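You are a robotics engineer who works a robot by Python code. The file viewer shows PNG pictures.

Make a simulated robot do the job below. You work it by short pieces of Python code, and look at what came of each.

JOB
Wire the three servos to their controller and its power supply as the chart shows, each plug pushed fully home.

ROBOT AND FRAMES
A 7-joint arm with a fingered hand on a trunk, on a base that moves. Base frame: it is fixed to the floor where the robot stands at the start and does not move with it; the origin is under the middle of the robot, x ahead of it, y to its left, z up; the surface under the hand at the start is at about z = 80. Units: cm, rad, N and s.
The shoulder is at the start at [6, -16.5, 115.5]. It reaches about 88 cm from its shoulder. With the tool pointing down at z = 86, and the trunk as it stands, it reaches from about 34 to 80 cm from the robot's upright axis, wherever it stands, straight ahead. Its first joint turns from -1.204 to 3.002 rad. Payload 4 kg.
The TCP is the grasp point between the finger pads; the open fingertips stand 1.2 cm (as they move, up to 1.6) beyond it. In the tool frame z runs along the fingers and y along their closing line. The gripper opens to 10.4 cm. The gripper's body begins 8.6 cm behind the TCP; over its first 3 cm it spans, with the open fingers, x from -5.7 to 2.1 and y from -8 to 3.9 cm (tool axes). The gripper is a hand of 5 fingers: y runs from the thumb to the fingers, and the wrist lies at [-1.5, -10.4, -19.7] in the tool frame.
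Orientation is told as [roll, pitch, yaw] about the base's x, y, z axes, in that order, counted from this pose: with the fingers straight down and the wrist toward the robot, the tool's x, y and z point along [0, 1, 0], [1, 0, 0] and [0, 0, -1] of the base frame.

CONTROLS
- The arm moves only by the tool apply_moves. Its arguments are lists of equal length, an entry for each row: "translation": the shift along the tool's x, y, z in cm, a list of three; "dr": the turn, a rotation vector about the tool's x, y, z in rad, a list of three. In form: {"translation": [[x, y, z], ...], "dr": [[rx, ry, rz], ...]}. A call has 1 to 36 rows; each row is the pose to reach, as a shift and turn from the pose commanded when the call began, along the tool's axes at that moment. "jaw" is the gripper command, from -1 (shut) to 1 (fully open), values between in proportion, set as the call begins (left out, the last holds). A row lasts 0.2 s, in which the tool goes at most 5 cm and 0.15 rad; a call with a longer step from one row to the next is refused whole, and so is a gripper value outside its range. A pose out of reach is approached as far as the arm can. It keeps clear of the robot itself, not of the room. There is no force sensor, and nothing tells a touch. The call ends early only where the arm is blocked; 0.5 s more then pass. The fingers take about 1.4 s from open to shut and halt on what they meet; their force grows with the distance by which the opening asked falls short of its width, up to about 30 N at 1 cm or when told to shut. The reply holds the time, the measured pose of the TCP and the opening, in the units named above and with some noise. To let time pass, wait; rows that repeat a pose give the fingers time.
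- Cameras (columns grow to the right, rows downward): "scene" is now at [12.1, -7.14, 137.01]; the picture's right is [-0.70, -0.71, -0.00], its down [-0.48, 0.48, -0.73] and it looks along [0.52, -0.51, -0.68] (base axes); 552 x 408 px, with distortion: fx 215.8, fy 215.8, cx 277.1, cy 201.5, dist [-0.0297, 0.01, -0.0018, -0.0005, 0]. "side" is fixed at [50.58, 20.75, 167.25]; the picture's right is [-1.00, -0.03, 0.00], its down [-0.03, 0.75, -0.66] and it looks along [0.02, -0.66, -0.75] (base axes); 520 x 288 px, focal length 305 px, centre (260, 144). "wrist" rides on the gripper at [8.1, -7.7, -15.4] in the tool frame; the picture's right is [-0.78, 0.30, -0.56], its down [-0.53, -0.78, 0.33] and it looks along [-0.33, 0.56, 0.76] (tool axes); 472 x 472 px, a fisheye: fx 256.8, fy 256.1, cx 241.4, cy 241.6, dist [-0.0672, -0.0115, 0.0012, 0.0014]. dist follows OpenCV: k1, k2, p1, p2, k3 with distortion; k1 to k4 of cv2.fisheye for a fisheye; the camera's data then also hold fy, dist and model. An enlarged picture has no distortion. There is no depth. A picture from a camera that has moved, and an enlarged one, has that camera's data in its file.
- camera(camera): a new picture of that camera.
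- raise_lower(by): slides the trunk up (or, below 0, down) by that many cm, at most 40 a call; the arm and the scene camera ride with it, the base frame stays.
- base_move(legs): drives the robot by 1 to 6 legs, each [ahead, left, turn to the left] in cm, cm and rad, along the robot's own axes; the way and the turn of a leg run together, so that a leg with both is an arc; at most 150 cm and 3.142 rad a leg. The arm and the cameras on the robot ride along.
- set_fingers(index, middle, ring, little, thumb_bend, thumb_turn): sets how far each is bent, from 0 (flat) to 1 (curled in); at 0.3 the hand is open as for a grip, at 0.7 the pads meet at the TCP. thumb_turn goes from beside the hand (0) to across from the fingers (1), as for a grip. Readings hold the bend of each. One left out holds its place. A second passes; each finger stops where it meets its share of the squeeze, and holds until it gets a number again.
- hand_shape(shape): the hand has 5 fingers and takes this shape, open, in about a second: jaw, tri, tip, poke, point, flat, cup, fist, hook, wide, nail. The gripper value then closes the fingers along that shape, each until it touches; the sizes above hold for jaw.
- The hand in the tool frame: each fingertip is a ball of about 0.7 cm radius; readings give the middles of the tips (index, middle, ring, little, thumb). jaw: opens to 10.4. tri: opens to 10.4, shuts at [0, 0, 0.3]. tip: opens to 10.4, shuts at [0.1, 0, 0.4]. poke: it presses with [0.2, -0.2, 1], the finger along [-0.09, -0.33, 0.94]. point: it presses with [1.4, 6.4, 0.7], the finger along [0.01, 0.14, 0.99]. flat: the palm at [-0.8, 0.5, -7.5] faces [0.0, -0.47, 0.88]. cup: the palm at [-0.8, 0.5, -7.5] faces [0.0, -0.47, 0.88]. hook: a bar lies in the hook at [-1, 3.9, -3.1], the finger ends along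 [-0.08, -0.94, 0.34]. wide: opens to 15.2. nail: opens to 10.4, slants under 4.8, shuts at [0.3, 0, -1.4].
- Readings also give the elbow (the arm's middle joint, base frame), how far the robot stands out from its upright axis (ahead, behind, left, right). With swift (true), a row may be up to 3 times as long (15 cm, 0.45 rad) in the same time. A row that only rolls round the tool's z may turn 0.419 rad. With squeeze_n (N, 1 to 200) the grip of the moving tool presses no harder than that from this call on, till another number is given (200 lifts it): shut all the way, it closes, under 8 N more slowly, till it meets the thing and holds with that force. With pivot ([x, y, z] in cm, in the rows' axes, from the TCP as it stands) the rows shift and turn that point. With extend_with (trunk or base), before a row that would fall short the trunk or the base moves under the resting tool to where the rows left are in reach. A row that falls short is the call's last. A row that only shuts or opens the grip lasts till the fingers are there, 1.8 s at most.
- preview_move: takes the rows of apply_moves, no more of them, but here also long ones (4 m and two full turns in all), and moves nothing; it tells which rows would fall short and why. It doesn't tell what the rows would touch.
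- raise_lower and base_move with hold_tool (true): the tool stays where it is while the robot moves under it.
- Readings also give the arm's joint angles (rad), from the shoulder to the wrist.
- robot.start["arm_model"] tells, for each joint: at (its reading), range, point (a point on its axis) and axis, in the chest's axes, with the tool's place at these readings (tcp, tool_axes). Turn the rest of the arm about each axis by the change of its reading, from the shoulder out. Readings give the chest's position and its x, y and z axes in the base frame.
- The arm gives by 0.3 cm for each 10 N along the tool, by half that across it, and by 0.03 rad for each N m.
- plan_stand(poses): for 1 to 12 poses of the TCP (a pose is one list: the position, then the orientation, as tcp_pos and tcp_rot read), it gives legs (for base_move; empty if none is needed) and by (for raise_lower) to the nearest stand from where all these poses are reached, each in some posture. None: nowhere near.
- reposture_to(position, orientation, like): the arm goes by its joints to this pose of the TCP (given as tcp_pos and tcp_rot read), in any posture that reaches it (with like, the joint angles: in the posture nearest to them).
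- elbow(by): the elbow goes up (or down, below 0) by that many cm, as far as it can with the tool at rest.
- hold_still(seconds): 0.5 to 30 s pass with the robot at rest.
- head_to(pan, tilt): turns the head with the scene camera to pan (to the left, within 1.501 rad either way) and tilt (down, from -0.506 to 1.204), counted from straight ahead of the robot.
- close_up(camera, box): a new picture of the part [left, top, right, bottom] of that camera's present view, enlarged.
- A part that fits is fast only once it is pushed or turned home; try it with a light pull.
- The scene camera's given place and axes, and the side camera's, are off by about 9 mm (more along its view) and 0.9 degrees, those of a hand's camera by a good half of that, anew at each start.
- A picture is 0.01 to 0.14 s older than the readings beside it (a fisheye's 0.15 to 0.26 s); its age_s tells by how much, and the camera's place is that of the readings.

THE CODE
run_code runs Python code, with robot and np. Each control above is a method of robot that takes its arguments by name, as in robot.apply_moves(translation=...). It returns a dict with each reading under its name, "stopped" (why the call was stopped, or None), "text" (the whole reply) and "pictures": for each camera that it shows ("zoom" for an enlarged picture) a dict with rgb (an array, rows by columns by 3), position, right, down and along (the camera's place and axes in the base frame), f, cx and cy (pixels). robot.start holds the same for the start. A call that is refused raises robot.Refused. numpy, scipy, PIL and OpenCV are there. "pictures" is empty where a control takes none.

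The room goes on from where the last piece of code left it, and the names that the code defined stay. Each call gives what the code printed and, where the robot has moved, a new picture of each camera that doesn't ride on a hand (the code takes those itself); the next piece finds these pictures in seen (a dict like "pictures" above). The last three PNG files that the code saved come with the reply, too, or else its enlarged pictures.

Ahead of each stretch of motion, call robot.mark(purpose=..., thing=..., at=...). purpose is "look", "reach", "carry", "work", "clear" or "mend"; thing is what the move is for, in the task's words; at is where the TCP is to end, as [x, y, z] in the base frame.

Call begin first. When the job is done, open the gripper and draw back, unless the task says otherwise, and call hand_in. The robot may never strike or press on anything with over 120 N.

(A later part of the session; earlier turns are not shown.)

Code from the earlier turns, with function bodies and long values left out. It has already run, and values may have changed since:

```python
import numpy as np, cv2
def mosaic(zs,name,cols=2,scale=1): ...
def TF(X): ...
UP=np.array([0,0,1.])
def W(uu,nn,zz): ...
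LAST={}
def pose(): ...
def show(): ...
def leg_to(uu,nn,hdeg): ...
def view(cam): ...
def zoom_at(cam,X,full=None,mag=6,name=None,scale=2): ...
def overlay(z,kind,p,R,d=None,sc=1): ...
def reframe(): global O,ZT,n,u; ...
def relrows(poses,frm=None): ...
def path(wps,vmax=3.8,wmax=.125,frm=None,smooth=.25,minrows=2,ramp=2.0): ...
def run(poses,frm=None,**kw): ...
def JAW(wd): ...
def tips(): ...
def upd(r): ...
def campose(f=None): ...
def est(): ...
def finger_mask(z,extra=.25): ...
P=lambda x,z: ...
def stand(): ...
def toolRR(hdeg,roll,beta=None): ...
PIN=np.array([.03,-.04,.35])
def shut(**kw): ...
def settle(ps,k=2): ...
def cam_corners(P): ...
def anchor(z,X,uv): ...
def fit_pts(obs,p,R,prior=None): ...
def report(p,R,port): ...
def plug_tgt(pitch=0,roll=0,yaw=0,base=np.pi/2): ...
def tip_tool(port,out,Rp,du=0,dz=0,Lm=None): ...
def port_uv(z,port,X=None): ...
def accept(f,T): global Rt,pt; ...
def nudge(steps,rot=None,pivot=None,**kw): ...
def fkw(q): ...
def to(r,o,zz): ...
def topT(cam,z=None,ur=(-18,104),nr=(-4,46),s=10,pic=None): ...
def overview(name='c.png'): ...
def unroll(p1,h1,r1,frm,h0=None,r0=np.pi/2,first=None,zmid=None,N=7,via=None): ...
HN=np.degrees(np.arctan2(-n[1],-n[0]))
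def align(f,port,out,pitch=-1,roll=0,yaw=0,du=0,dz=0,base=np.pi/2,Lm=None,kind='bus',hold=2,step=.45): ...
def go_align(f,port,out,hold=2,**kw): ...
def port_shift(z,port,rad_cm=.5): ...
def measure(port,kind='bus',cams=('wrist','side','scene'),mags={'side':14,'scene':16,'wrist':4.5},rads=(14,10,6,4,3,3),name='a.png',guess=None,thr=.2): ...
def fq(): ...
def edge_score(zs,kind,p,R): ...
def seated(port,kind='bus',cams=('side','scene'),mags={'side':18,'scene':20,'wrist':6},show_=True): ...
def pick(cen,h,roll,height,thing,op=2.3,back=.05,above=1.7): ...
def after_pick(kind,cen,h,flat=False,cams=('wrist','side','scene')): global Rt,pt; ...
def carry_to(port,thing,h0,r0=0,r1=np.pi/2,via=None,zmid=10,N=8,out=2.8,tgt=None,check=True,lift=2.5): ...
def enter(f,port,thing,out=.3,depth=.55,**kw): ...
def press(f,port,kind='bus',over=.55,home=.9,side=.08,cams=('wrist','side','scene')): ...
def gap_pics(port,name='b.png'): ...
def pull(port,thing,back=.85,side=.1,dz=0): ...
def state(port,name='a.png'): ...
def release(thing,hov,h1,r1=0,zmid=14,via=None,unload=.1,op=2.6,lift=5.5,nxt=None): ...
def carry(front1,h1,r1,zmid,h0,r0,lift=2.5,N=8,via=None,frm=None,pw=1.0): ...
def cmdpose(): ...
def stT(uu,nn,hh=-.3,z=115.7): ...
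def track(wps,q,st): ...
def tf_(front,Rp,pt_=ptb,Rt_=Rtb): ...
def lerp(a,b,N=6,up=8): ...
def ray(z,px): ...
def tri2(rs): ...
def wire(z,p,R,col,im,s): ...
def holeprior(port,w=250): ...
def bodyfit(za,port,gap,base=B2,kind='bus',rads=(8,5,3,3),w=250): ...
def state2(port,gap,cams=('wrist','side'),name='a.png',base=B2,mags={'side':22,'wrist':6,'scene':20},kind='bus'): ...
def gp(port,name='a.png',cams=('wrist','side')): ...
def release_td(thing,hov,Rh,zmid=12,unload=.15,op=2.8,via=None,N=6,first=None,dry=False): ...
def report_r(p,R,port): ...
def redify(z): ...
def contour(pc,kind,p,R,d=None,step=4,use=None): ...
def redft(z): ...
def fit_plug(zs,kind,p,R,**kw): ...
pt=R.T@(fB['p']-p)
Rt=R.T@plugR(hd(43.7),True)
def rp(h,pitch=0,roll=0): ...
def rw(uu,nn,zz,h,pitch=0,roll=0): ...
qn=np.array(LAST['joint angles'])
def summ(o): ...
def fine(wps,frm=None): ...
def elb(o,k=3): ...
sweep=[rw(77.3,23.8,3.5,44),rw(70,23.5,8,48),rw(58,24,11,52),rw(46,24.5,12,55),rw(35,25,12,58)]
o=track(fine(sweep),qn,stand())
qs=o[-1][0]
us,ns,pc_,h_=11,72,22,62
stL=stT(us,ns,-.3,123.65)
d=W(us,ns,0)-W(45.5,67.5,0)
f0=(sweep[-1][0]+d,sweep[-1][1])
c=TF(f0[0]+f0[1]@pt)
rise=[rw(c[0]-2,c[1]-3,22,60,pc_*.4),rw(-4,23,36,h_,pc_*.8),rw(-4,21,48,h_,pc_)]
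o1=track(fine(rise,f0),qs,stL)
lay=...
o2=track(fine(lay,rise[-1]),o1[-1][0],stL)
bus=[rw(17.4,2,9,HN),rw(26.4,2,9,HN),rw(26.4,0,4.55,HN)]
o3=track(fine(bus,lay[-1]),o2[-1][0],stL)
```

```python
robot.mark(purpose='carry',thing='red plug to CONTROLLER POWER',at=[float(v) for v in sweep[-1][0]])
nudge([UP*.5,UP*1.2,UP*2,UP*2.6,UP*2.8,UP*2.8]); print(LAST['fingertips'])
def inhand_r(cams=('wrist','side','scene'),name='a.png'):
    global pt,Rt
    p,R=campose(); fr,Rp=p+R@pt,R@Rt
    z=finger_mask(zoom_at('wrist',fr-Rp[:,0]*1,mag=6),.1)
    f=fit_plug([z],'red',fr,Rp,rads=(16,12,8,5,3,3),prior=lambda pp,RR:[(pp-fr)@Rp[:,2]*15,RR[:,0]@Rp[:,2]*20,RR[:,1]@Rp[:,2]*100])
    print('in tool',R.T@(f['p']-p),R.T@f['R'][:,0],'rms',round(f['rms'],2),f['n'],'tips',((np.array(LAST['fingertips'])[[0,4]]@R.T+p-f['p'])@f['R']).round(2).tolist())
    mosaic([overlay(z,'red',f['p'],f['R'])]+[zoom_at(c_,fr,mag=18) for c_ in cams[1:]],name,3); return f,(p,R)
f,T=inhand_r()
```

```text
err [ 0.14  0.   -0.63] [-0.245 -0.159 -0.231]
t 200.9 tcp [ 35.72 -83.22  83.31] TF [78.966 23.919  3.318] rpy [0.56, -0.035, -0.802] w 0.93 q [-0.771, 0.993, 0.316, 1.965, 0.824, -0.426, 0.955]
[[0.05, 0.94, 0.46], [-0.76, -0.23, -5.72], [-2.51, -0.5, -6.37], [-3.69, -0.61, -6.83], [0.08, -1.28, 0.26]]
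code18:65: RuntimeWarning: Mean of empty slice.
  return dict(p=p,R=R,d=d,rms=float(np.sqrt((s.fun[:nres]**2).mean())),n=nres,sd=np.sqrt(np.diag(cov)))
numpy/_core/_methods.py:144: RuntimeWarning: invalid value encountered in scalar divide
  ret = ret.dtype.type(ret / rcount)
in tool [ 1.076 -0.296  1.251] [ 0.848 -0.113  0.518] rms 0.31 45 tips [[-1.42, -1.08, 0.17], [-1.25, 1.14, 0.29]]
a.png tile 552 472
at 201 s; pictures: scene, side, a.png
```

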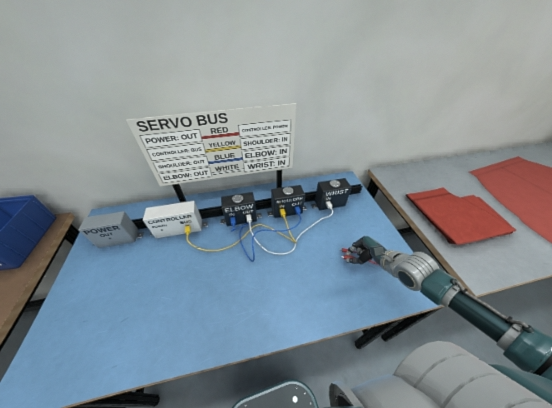

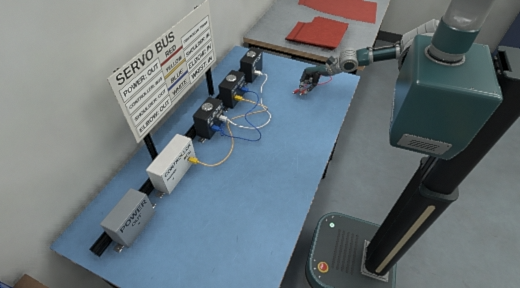

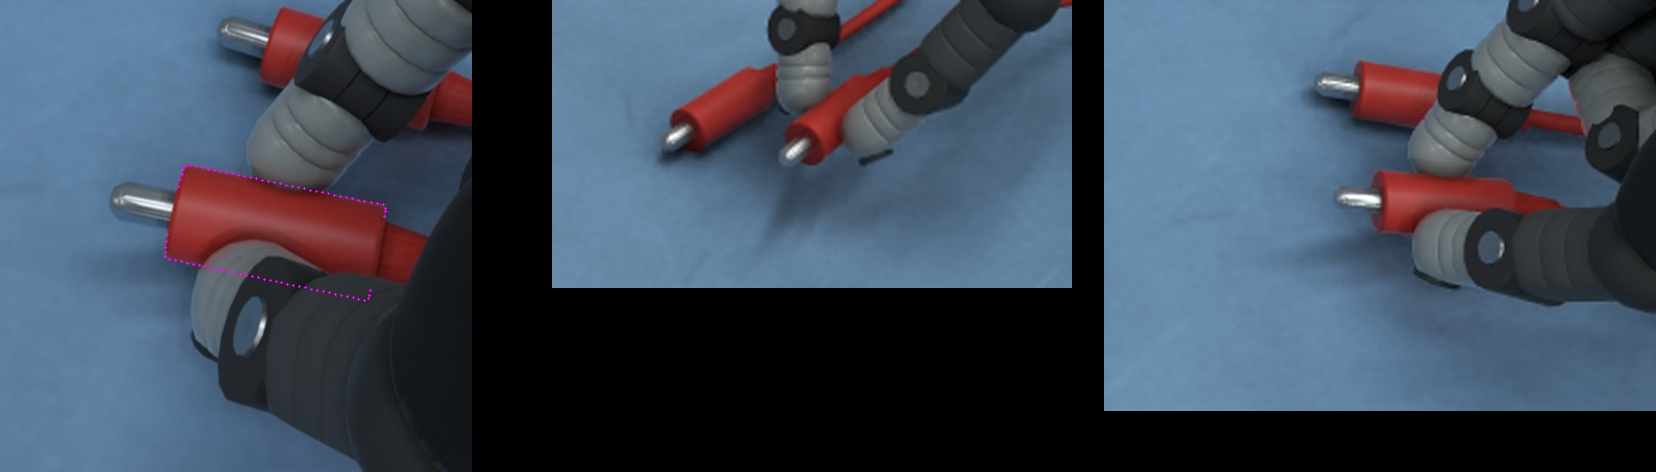

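```python
frm=est(); ps=path(sweep[1:],frm=frm,vmax=3.6,wmax=.12); r=robot.preview_move(**relrows(ps,frm)); print(len(ps),r['text'][:60]); assert 'every row is in reach' in r['text']
run(settle(ps,1),frm=frm); print(LAST['fingertips'],'elbow',TF(LAST['elbow']),LAST['stands out'])
f,T=inhand_r(); overview(); print(leg_to(10,71,-17.2))
```

```text
reading vs camera pose [-0.25   0.168  0.1  ] [-0.016  0.032  0.16 ]
15 every row is in reach
fingertips at the last pose, as now be
err [ 0.131 -0.154  0.069] [ 0.184  0.006 -0.251]
t 205.1 tcp [ 50.78 -43.81  92.49] TF [36.788 24.907 12.498] rpy [0.564, -0.027, -0.554] w 0.76 q [0.14, 0.278, -0.7, 2.293, -0.044, -1.431, 1.239]
[[0.18, 0.96, 0.43], [-0.77, -0.2, -5.62], [-2.51, -0.5, -6.37], [-3.69, -0.61, -6.83], [0.27, -1.32, 0.31]] elbow [68.745 52.964 10.808] [46.1, 24.0, 24.0, 32.1]
in tool [ 1.165 -0.12   1.307] [ 0.871 -0.007  0.491] rms 0.3 47 tips [[-1.3, -1.06, 0.31], [-1.26, 1.22, 0.39]]
a.png tile 552 472
c.png tile 1220 500
[-1.0221996245689777, 35.68284961040814, -0.0021966313430246687]
at 205 s; pictures: scene, side, a.png, c.png
```

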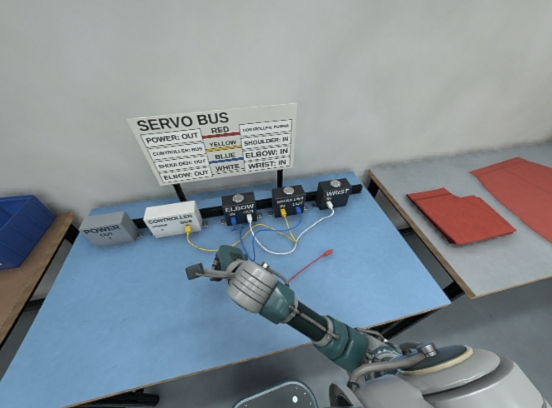

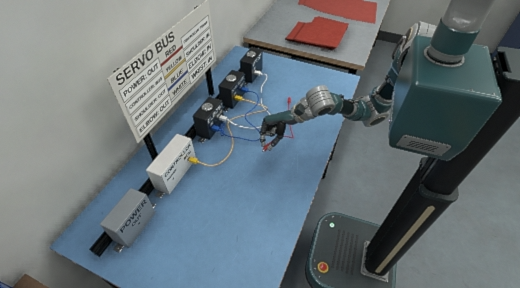

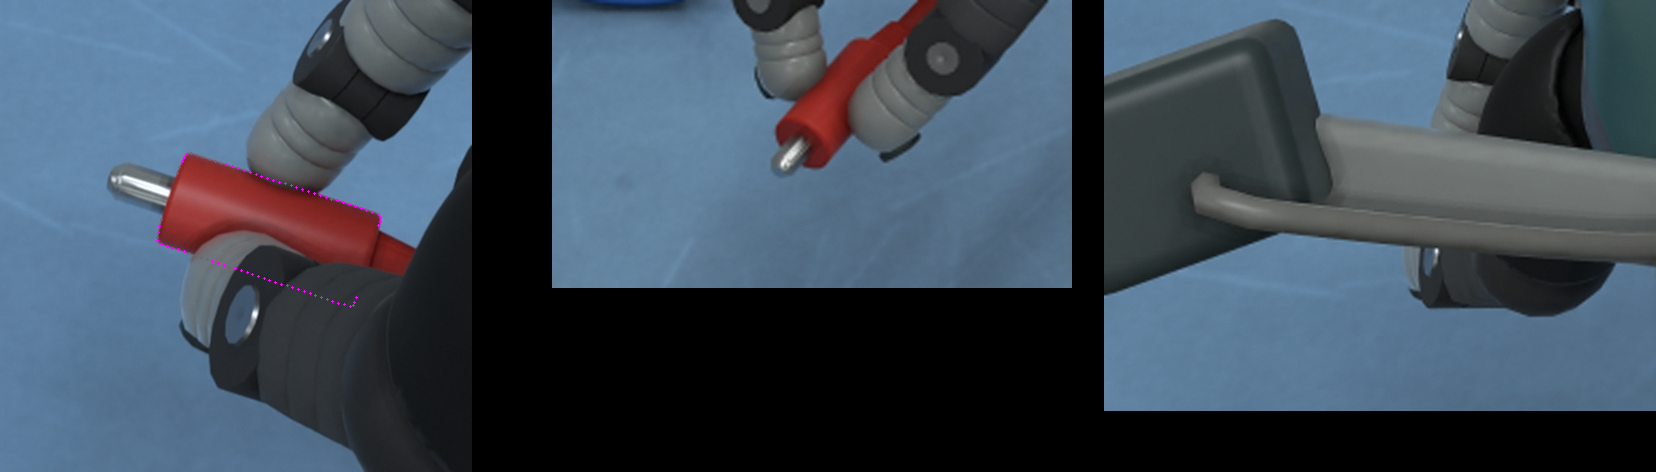

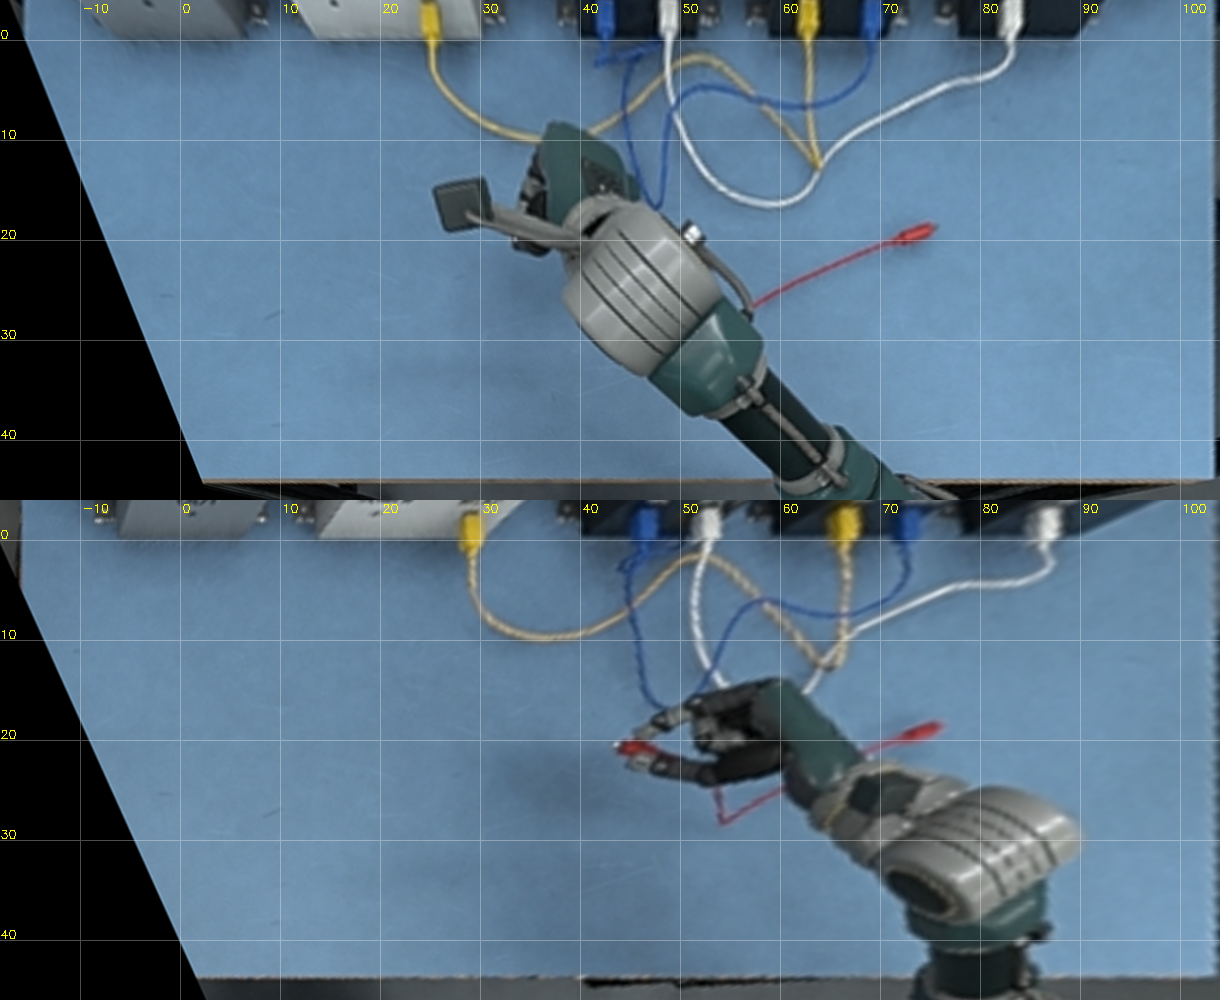

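```python
lg=leg_to(10,71,-17.2)
robot.mark(purpose='carry',thing='red plug to CONTROLLER POWER',at=[float(v) for v in pose()[0]+W(10,71,0)-W(45.5,67.5,0)])
r=upd(robot.base_move(legs=[lg])); print(r['stopped'],LAST['robot x, y, heading'],TF(np.r_[LAST['robot x, y, heading'][:2],0])); show(); print(LAST['fingertips'])
f,T=inhand_r(); overview()
```

```text
None [18.11, -1.65, -0.297] [ 10.143  71.112 -79.992]
t 207.6 tcp [60.49 -9.55 92.48] TF [ 1.403 28.897 12.488] rpy [0.565, -0.026, -0.547] w 0.76 q [0.14, 0.278, -0.698, 2.295, -0.042, -1.431, 1.239]
[[0.18, 0.96, 0.43], [-0.77, -0.2, -5.62], [-2.51, -0.5, -6.37], [-3.69, -0.61, -6.83], [0.27, -1.32, 0.31]]
in tool [ 1.193 -0.145  1.319] [ 0.872 -0.006  0.489] rms 0.29 47 tips [[-1.33, -1.09, 0.31], [-1.29, 1.19, 0.39]]
a.png tile 552 472
c.png tile 1220 500
at 208 s; pictures: scene, side, a.png, c.png
```

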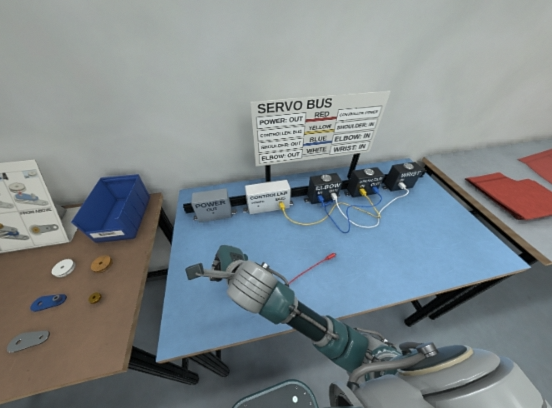

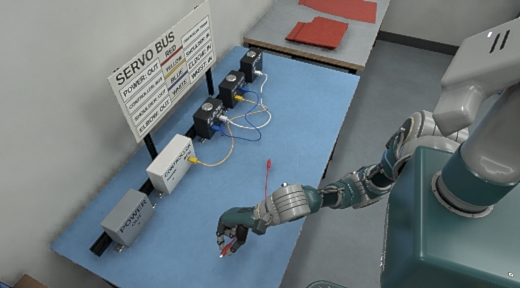

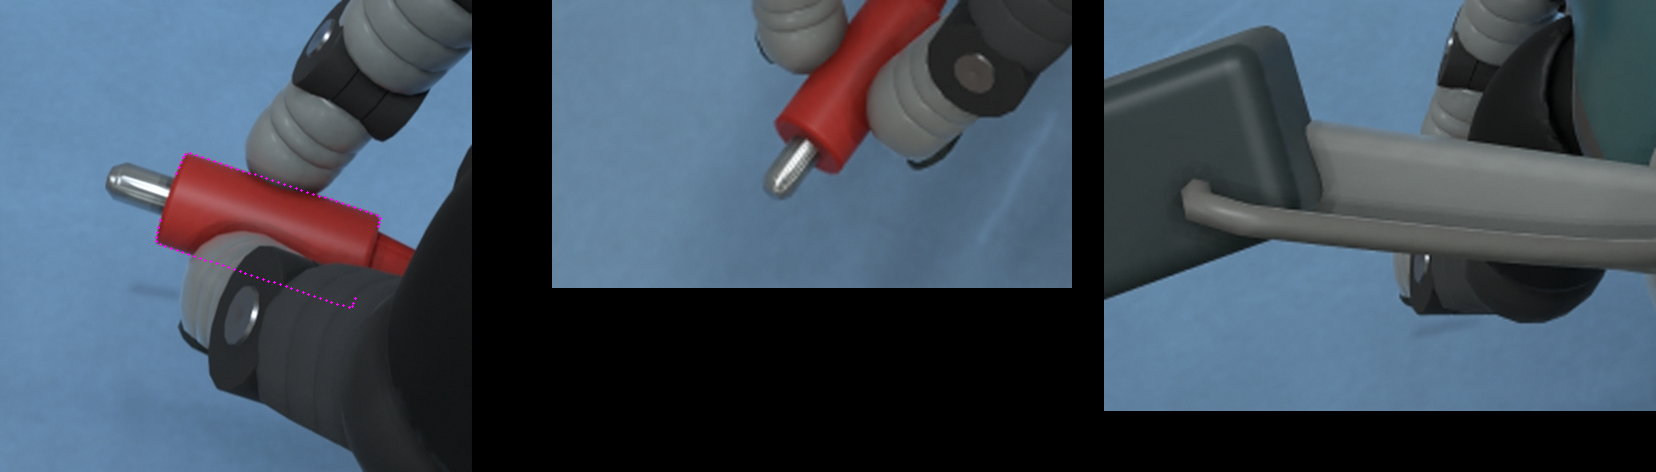

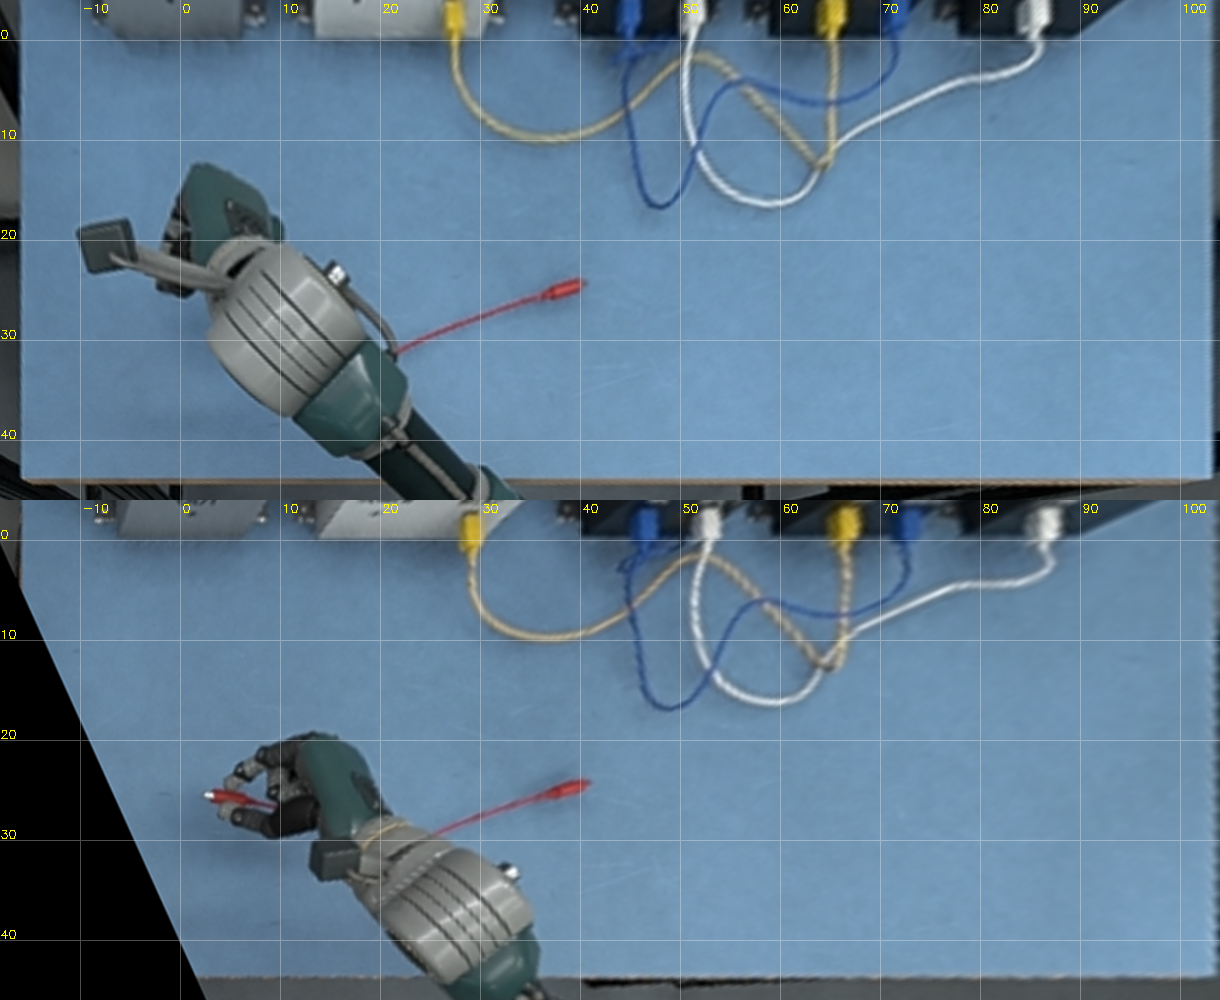

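```python
accept(f,T)
rise=[rw(-3,26,22,60,10),rw(-6,23,36,62,20),rw(-7,21,48,62,25)]
frm=est(); ps=path(rise,frm=frm,vmax=3.2,wmax=.12,ramp=3); o=track(ps,np.array(LAST['joint angles']),stand()); print(summ(o))
r=robot.preview_move(**relrows(ps,frm)); print(len(ps),r['text'][:60]); assert 'every row is in reach' in r['text']
robot.mark(purpose='carry',thing='red plug to CONTROLLER POWER',at=[float(v) for v in rise[-1][0]])
run(settle(ps,1),frm=frm); print(LAST['fingertips'],'elbow',TF(LAST['elbow']))
X=W(0,23,8)
mosaic([zoom_at('side',X,mag=3),zoom_at('scene',X,mag=3.5),view('wrist')],'a.png',3)
```

```text
reading vs camera pose [-0.056  0.257 -0.041] [ 0.044  0.028 -0.085]
err 0.000 margin [1.3, 0.25, 1.88, 0.2, 2.49, 0.11, 1.69] minelbow 11 last [0.98, -0.15, -0.33, 2.08, 0.37, -1.9, 1.31]
15 every row is in reach
fingertips at the last pose, as now be
err [-0.025  0.183  0.064] [-0.002  0.166 -0.029]
t 211.7 tcp [ 70.23  -6.2  127.86] TF [-5.387 21.151 47.868] rpy [0.946, -0.021, -0.507] w 0.0 q [1.18, 0.213, -0.621, 2.089, 0.688, -1.684, 1.712]
[[0.19, 0.33, 0.45], [-0.79, -0.35, -5.01], [-2.45, -0.63, -5.85], [-3.59, -0.81, -6.51], [0.09, -0.61, 0.35]] elbow [29.452 31.799 32.378]
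a.png tile 552 472
at 212 s; pictures: scene, side, a.png
```

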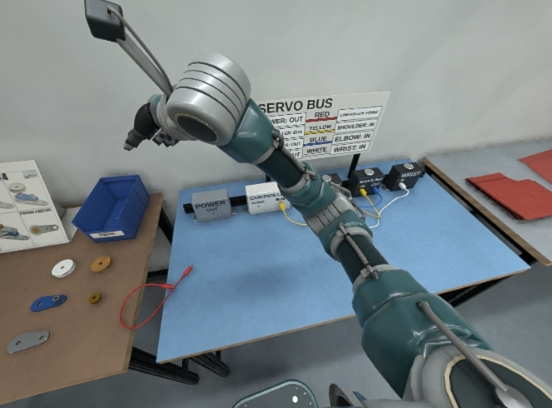

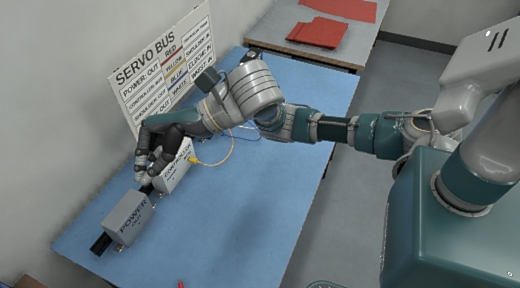

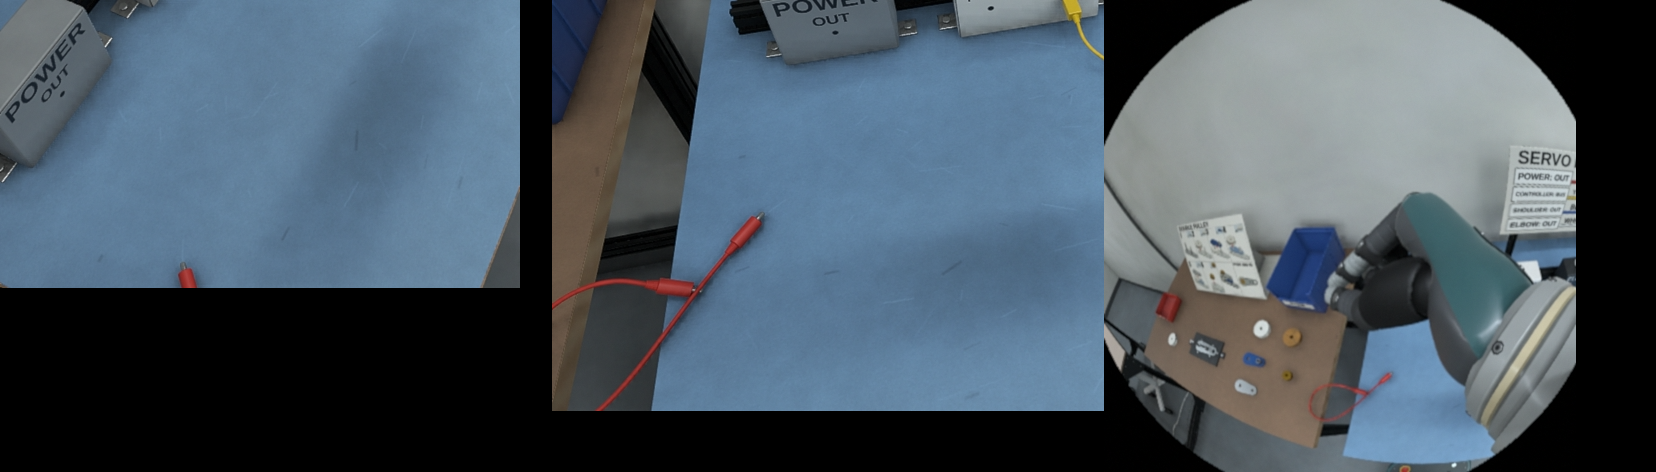

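```python
X=W(-19,29,0)
zs=[zoom_at('scene',X,mag=4.5),zoom_at('wrist',X,mag=4.5)]; mosaic(zs,'a.png',2,1.7)
```

```text
a.png tile 552 472
at 212 s; pictures: a.png
```

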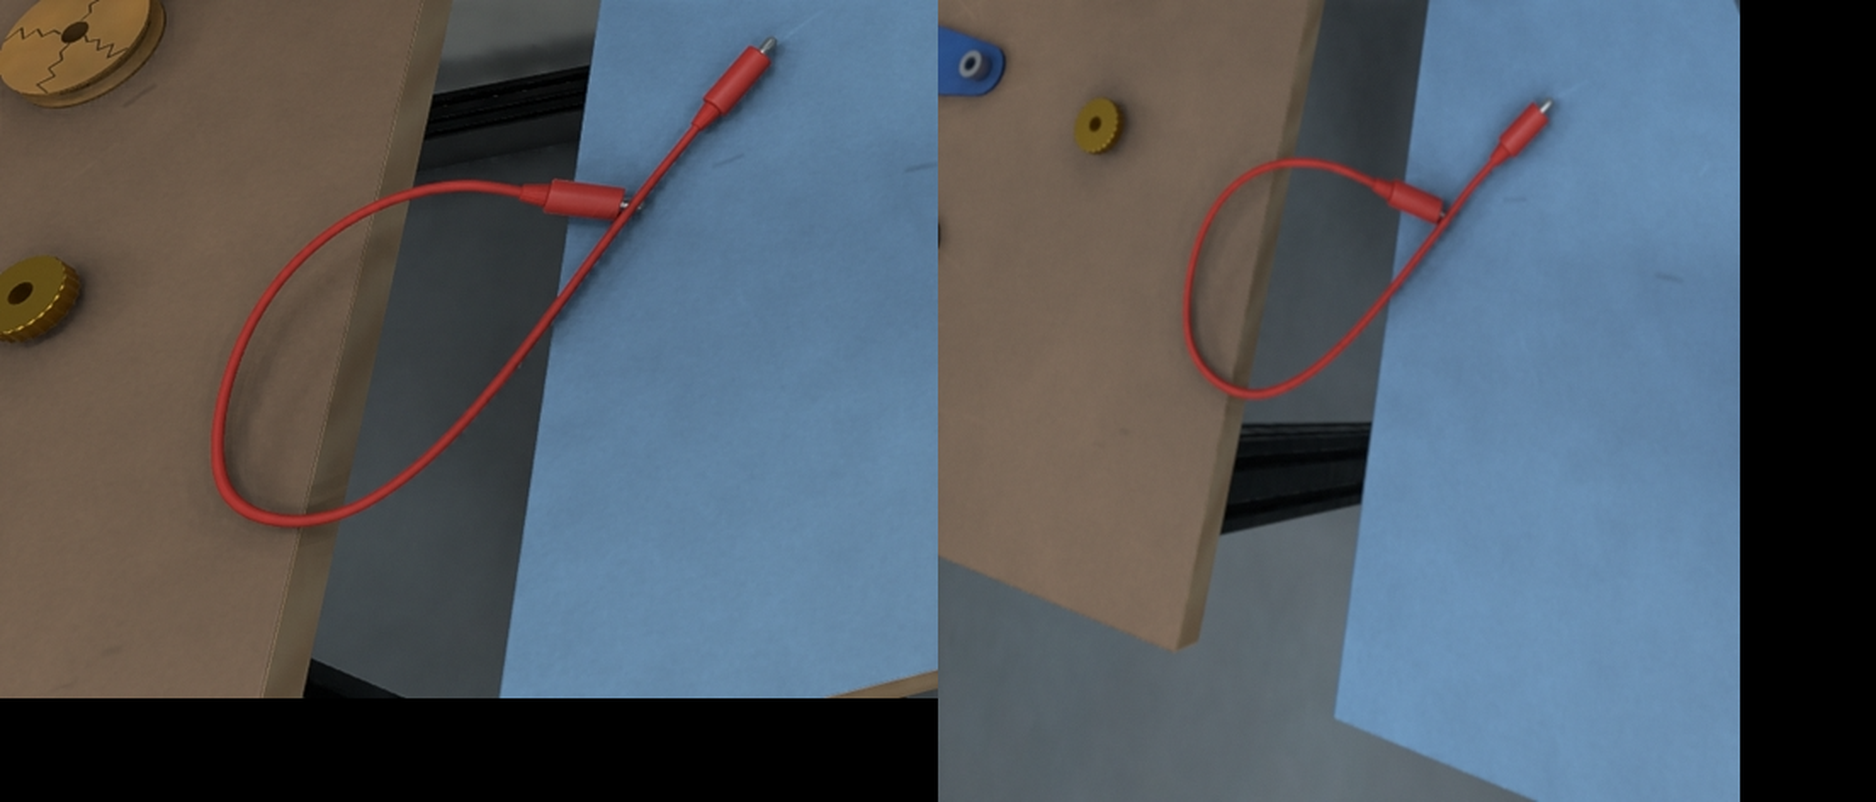

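```python
from skimage.morphology import skeletonize
```

```text
Traceback (most recent call last):
  File "code158", line 1, in <module>
    from skimage.morphology import skeletonize
ModuleNotFoundError: No module named 'skimage'
at 212 s; pictures: none, as the robot has not moved
```

```python
def S_(x,y): return ray(zs[0],np.array([x,y])/1.7)
def W_(x,y): return ray(zs[1],np.array([x-938,y])/1.7)
for nm,a,b in [('P1 tip',(772,40),(1549,101)),('P1 front',(760,55),(1540,112)),('P1 rear',(716,106),(1511,146)),('P2 front',(622,204),(1441,211)),('P2 rear',(550,196),(1395,192)),('gear',(20,292),(1094,124))]:
    X,e=tri2([S_(*a),W_(*b)]); print(nm,TF(X).round(1),np.round(e[0],2))
# cable by epipolar matching
def redpts(z):
    a=z['rgb'].astype(float); m=(a[...,0]-(a[...,1]+a[...,2])/2>55)&(a[...,1]<.55*a[...,0]); d=cv2.distanceTransform(m.astype(np.uint8),cv2.DIST_L2,5); y,x=np.nonzero((d>=cv2.dilate(d,np.ones((3,3)))-.3)&(d>.9)); return np.c_[x,y].astype(float)
PW=redpts(zs[1]); RW=[ray(zs[1],q_) for q_ in PW]; ow=RW[0][0]; DW=np.array([d for o_,d in RW])
for a in [(660,170),(600,245),(555,305),(500,385),(430,460),(360,505),(290,522),(232,505),(217,440),(240,345),(300,262),(375,208),(460,186)]:
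    o_,d_=S_(*a); ts=np.linspace(60,100,400); Xs=o_+ts[:,None]*d_; V=Xs-ow; V/=np.linalg.norm(V,axis=1)[:,None]; dist=np.sqrt(np.maximum(0,2-2*(V@DW.T).max(1))); ok=(np.abs(Xs[:,2]-ZT-1)<7); dist[~ok]=9
    mins=[i for i in range(1,399) if dist[i]<=dist[i-1] and dist[i]<dist[i+1] and dist[i]<.003]; print(a,[TF(Xs[i]).round(1).tolist() for i in mins][:4])
def onz(r_,zz): o_,d_=r_; return TF(o_+d_*(ZT+zz-o_[2])/d_[2]).round(1)
print('blue edge',onz(S_(599,5),0),onz(S_(501,690),0),onz(W_(1427,5),0),onz(W_(1335,716),0))
for zz in (-2,0,2): print('other edge',zz,onz(S_(420,5),zz),onz(S_(262,690),zz),onz(W_(1308,5),zz),onz(W_(1176,650),zz))
```

```text
P1 tip [-8.2 18.2  0.2] 0.15
P1 front [-8.7 18.8  0.2] 0.14
P1 rear [-10.4  20.7   0.1] 0.01
P2 front [-13.9  24.4   0.1] 0.06
P2 rear [-16.3  24.1   1.4] 0.04
gear [-36.4  23.6   1.4] 0.16
(660, 170) [[-12.6, 23.0, -0.2]]
(600, 245) [[-14.5, 26.0, 0.2], [-16.3, 23.9, -4.2]]
(555, 305) [[-16.0, 28.1, 0.1]]
(500, 385) [[-18.2, 30.3, -1.1]]
(430, 460) [[-20.4, 32.5, -1.3]]
(360, 505) [[-22.4, 33.8, -0.6]]
(290, 522) [[-24.5, 34.1, -0.1]]
(232, 505) [[-26.1, 33.4, 0.9], [-26.3, 33.2, 0.6], [-26.6, 33.1, 0.1]]
(217, 440) [[-24.6, 32.8, 5.5], [-24.7, 32.7, 5.2], [-25.0, 32.5, 4.8], [-25.2, 32.4, 4.5]]
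(240, 345) [[-27.4, 27.4, 0.8], [-27.6, 27.3, 0.6], [-27.7, 27.2, 0.4], [-27.8, 27.1, 0.3]]
(300, 262) [[-25.5, 24.9, 1.8]]
(375, 208) [[-22.5, 23.8, 2.7]]
(460, 186) [[-19.3, 23.7, 2.9]]
blue edge [-16.   14.5   0. ] [-16.   41.2   0. ] [-16.4  13.8   0. ] [-16.2  43.6   0. ]
other edge -2 [-25.1  11.4  -2. ] [-25.1  38.8  -2. ] [-25.2  14.3  -2. ] [-25.2  44.   -2. ]
other edge 0 [-24.   12.8   0. ] [-24.   39.4   0. ] [-24.4  14.8   0. ] [-24.3  43.5   0. ]
other edge 2 [-23.   14.1   2. ] [-23.  40.   2.] [-23.6  15.2   2. ] [-23.5  43.1   2. ]
at 212 s; pictures: none, as the robot has not moved
```

```python
BC=np.radians(12)
def tp(uu,nn,zz,h,beta=BC,roll=0):
    R=toolRR(h,roll,beta); return W(uu,nn,zz)-R@PIN,R
qn=np.array(LAST['joint angles'])
down=[tp(-12,27,28,85,np.radians(30)),tp(-19,31.5,10,98),tp(-20.2,32.3,3.5,100)]
o=track(fine(down+[tp(-20.2,32.3,-1.8,100)]),qn,stand()); print(summ(o)); elb(o)
back=[tp(-19.5,31.5,3,100),tp(-15,28,15,95,np.radians(20)),tp(-7,25,27,80,np.radians(32)),tp(2,24,29,55,np.radians(40)),tp(12,23,20,25,np.radians(36)),tp(22,23,9,0,np.radians(30)),tp(29,23,1.3,-10,np.radians(25))]
o2=track(fine(back,tp(-20.2,32.3,-1.8,100)),o[-1][0],stand()); print(summ(o2)); elb(o2)
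print(robot.preview_move(**relrows(down+[tp(-20.2,32.3,-1.8,100)]+back))['text'])
```

```text
err 0.000 margin [1.81, 0.41, 1.06, 0.41, 2.15, 0.34, 1.31] minelbow 19 last [0.77, 0.01, -1.5, 1.49, 0.28, -1.07, 1.19]
    [[29, 32, 32], [30, 33, 29], [28, 34, 27], [25, 36, 24], [22, 38, 22], [22, 40, 19], [22, 40, 19]]
err 0.000 margin [1.47, 0.42, 1.07, 0.11, 2.18, 0.12, 0.55] minelbow 20 last [0.32, 0.77, -0.9, 2.02, -0.02, -1.78, 2.45]
    [[22, 40, 20], [26, 37, 23], [31, 35, 25], [35, 36, 27], [40, 39, 25], [42, 42, 23], [45, 47, 21], [46, 51, 20], [48, 53, 20], [48, 53, 20]]
every row is in reach
fingertips at the last pose, as now bent (base frame): [[55.8, -37.9, 81.3], [52.7, -36.8, 85.8], [50.9, -36.0, 85.8], [49.7, -35.7, 85.9], [55.7, -37.0, 81.3]]
at 212 s; pictures: scene, side
```

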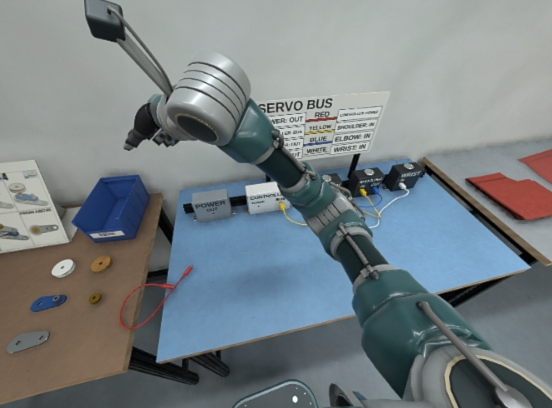

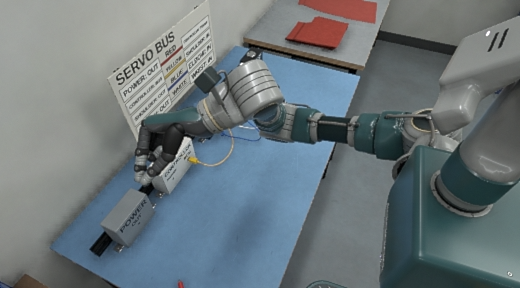

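```python
zs_prev=zs
frm=est(); ps=path(down,frm=frm,vmax=3.8,wmax=.13)
robot.mark(purpose='mend',thing='fallen red cable',at=[float(v) for v in down[-1][0]])
run(settle(ps),frm=frm,jaw=JAW(2.2)); print(LAST['fingertips'],'elbow',TF(LAST['elbow']))
X=W(-20.2,32,-1)
zs=[zoom_at('wrist',X,mag=2.2),zoom_at('scene',X,mag=7)]; mosaic(zs,'a.png',2,1.6)
```

```text
reading vs camera pose [ 0.124  0.053 -0.012] [ 0.046 -0.084  0.034]
err [-0.1   -0.448 -0.028] [-0.25  -0.044  0.084]
t 216.0 tcp [65.48 11.19 83.8 ] TF [-19.682  32.134   3.808] rpy [0.205, 0.0, 0.176] w 2.18 q [0.838, 0.017, -1.461, 1.616, 0.347, -1.199, 1.178]
[[-0.03, 1.83, 0.41], [-0.87, -0.31, -4.71], [-2.48, -0.7, -5.46], [-3.53, -0.83, -6.18], [0.06, -1.84, 0.34]] elbow [22.381 38.496 20.738]
a.png tile 552 472
at 216 s; pictures: scene, side, a.png
```

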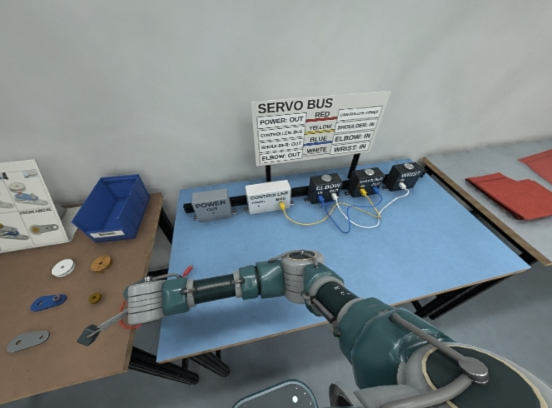

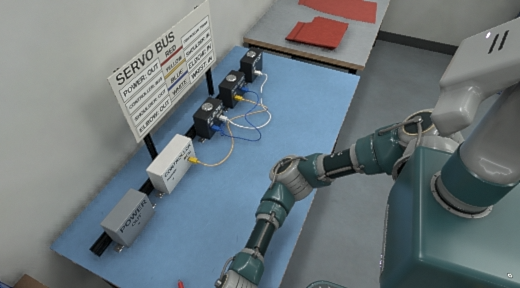

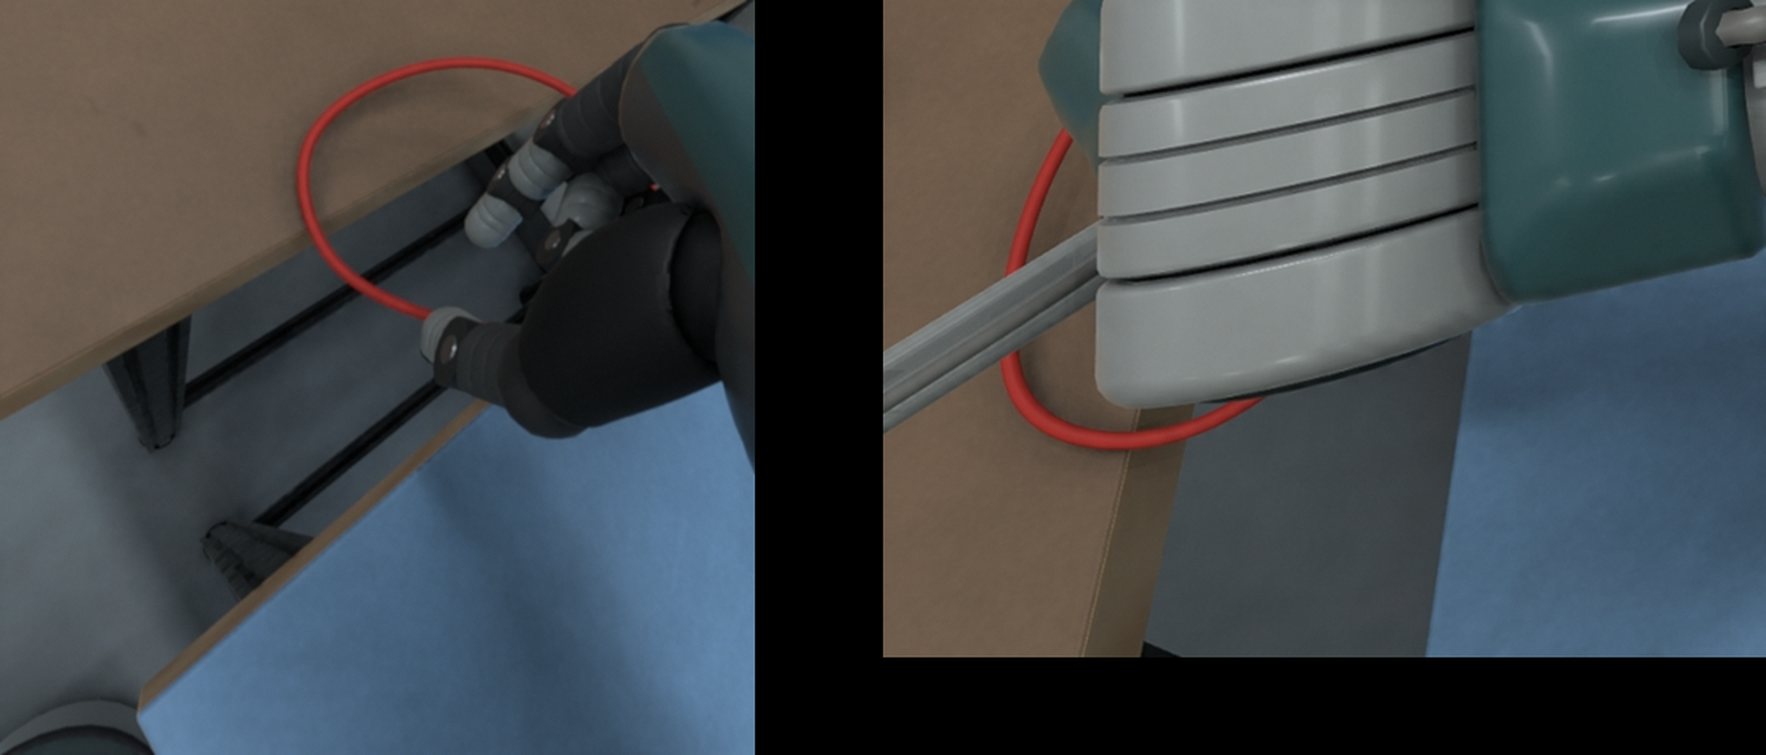

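```python
zw=zs[0]; zsn=zs_prev[0]
PS=redpts(zsn); RS=[ray(zsn,q_) for q_ in PS]; os_=RS[0][0]; DS=np.array([d for o_,d in RS])
for a in [(424,314),(395,302),(360,283),(330,255),(311,222),(303,180)]:
    o_,d_=ray(zw,np.array(a)/1.6); ts=np.linspace(17,32,600); Xs=o_+ts[:,None]*d_; V=Xs-os_; V/=np.linalg.norm(V,axis=1)[:,None]; dist=np.sqrt(np.maximum(0,2-2*(V@DS.T).max(1))); dist[np.abs(Xs[:,2]-ZT)>3]=9
    ok=dist<dist.min()+.0007; print(a,TF(Xs[ok].mean(0)).round(2),TF(Xs[ok][0]).round(1),TF(Xs[ok][-1]).round(1))
print('blue edge',onz(ray(zw,np.array([488,405])/1.6),0),onz(ray(zw,np.array([140,712])/1.6),0),'other',onz(ray(zw,np.array([320,222])/1.6),0),onz(ray(zw,np.array([5,398])/1.6),0))
print(TF(campose()[0]),TF(tips()[0]),TF(tips()[4]))
```

```text
(424, 314) [-19.71  32.6   -0.07] [-19.7  32.7   0.2] [-19.7  32.5  -0.4]
(395, 302) [-20.59  33.11  -0.31] [-20.6  33.2  -0.1] [-20.6  33.   -0.6]
(360, 283) [-21.75  33.77  -0.25] [-21.7  34.    0.3] [-21.8  33.6  -0.7]
(330, 255) [-22.8   34.62   1.32] [-22.5  35.2   3. ] [-23.3  33.7  -1.4]
(311, 222) [-24.61  33.64  -1.37] [-24.3  34.1   0.1] [-25.   33.1  -3. ]
(303, 180) [-25.71  33.54  -0.02] [-25.5  33.8   0.7] [-25.9  33.3  -0.8]
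blue edge [-16.1  32.5   0. ] [-16.1  43.7   0. ] other [-24.1  33.9   0. ] [-24.1  43.1   0. ]
[-19.752  32.229   3.838] [-20.707  30.617   3.4  ] [-18.806  33.757   3.487]
at 216 s; pictures: none, as the robot has not moved
```

```python
g=tp(-20.1,32.7,-1.35,102); frm=est()
robot.mark(purpose='mend',thing='fallen red cable',at=[float(v) for v in g[0]])
run(settle(path([(g[0]+UP*2.5,g[1]),g],frm=frm,vmax=2,wmax=.1,smooth=.15)),frm=frm)
z1=zoom_at('wrist',g[0],mag=3.5)
o_,d_=ray(z1,(236,236))
X=W(-20.2,32,-1); mosaic([z1,zoom_at('scene',X,mag=7)],'a.png',2,1.4); print(TF(tips()[0]),TF(tips()[4]))
```

```text
reading vs camera pose [-0.062  0.101  0.03 ] [-0.064  0.096  0.053]
err [ 0.255  0.151 -0.108] [ 0.179 -0.138 -0.197]
t 217.5 tcp [65.43 11.85 78.87] TF [-20.274  32.43   -1.122] rpy [0.212, -0.003, 0.206] w 2.18 q [0.784, 0.012, -1.508, 1.506, 0.304, -1.058, 1.164]
a.png tile 552 472
[-21.347  30.945  -1.524] [-19.352  34.027  -1.447]
at 218 s; pictures: scene, side, a.png
```

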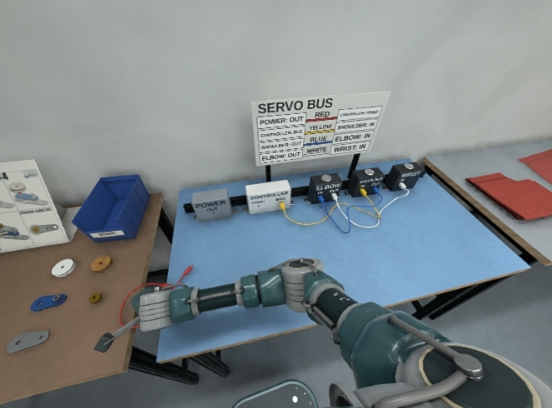

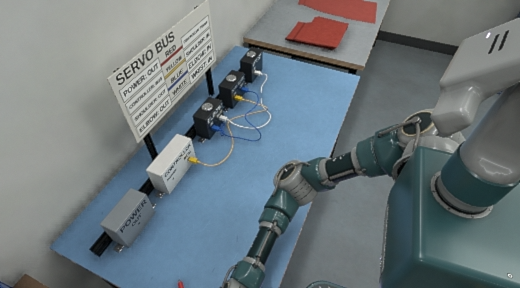

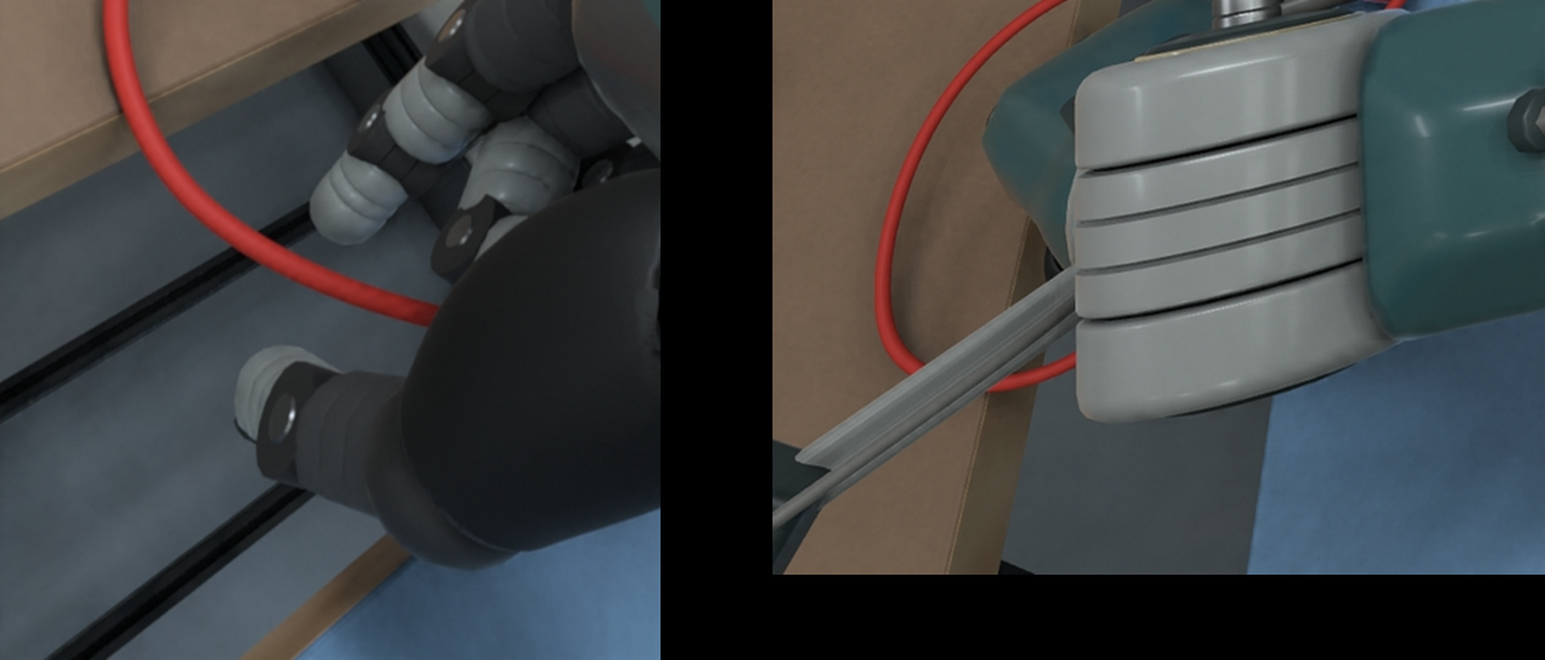

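```python
shut(squeeze_n=14)
z1=zoom_at('wrist',pose()[0],mag=5); mosaic([z1,zoom_at('scene',W(-12,23,0),mag=8)],'a.png',2,1.4)
```

```text
t 218.8 tcp [65.43 11.84 78.88] TF [-20.265  32.427  -1.112] rpy [0.212, -0.005, 0.206] w 0.0 q [0.784, 0.012, -1.508, 1.506, 0.304, -1.058, 1.164]
[[0.07, 0.31, 0.44], [-0.73, -0.3, -4.87], [-2.46, -0.68, -5.76], [-3.63, -0.88, -6.31], [0.01, -0.5, 0.37]] [0.7, 0.94, 0.96, 0.97, 0.7, 1.0]
a.png tile 552 472
at 219 s; pictures: scene, side, a.png
```

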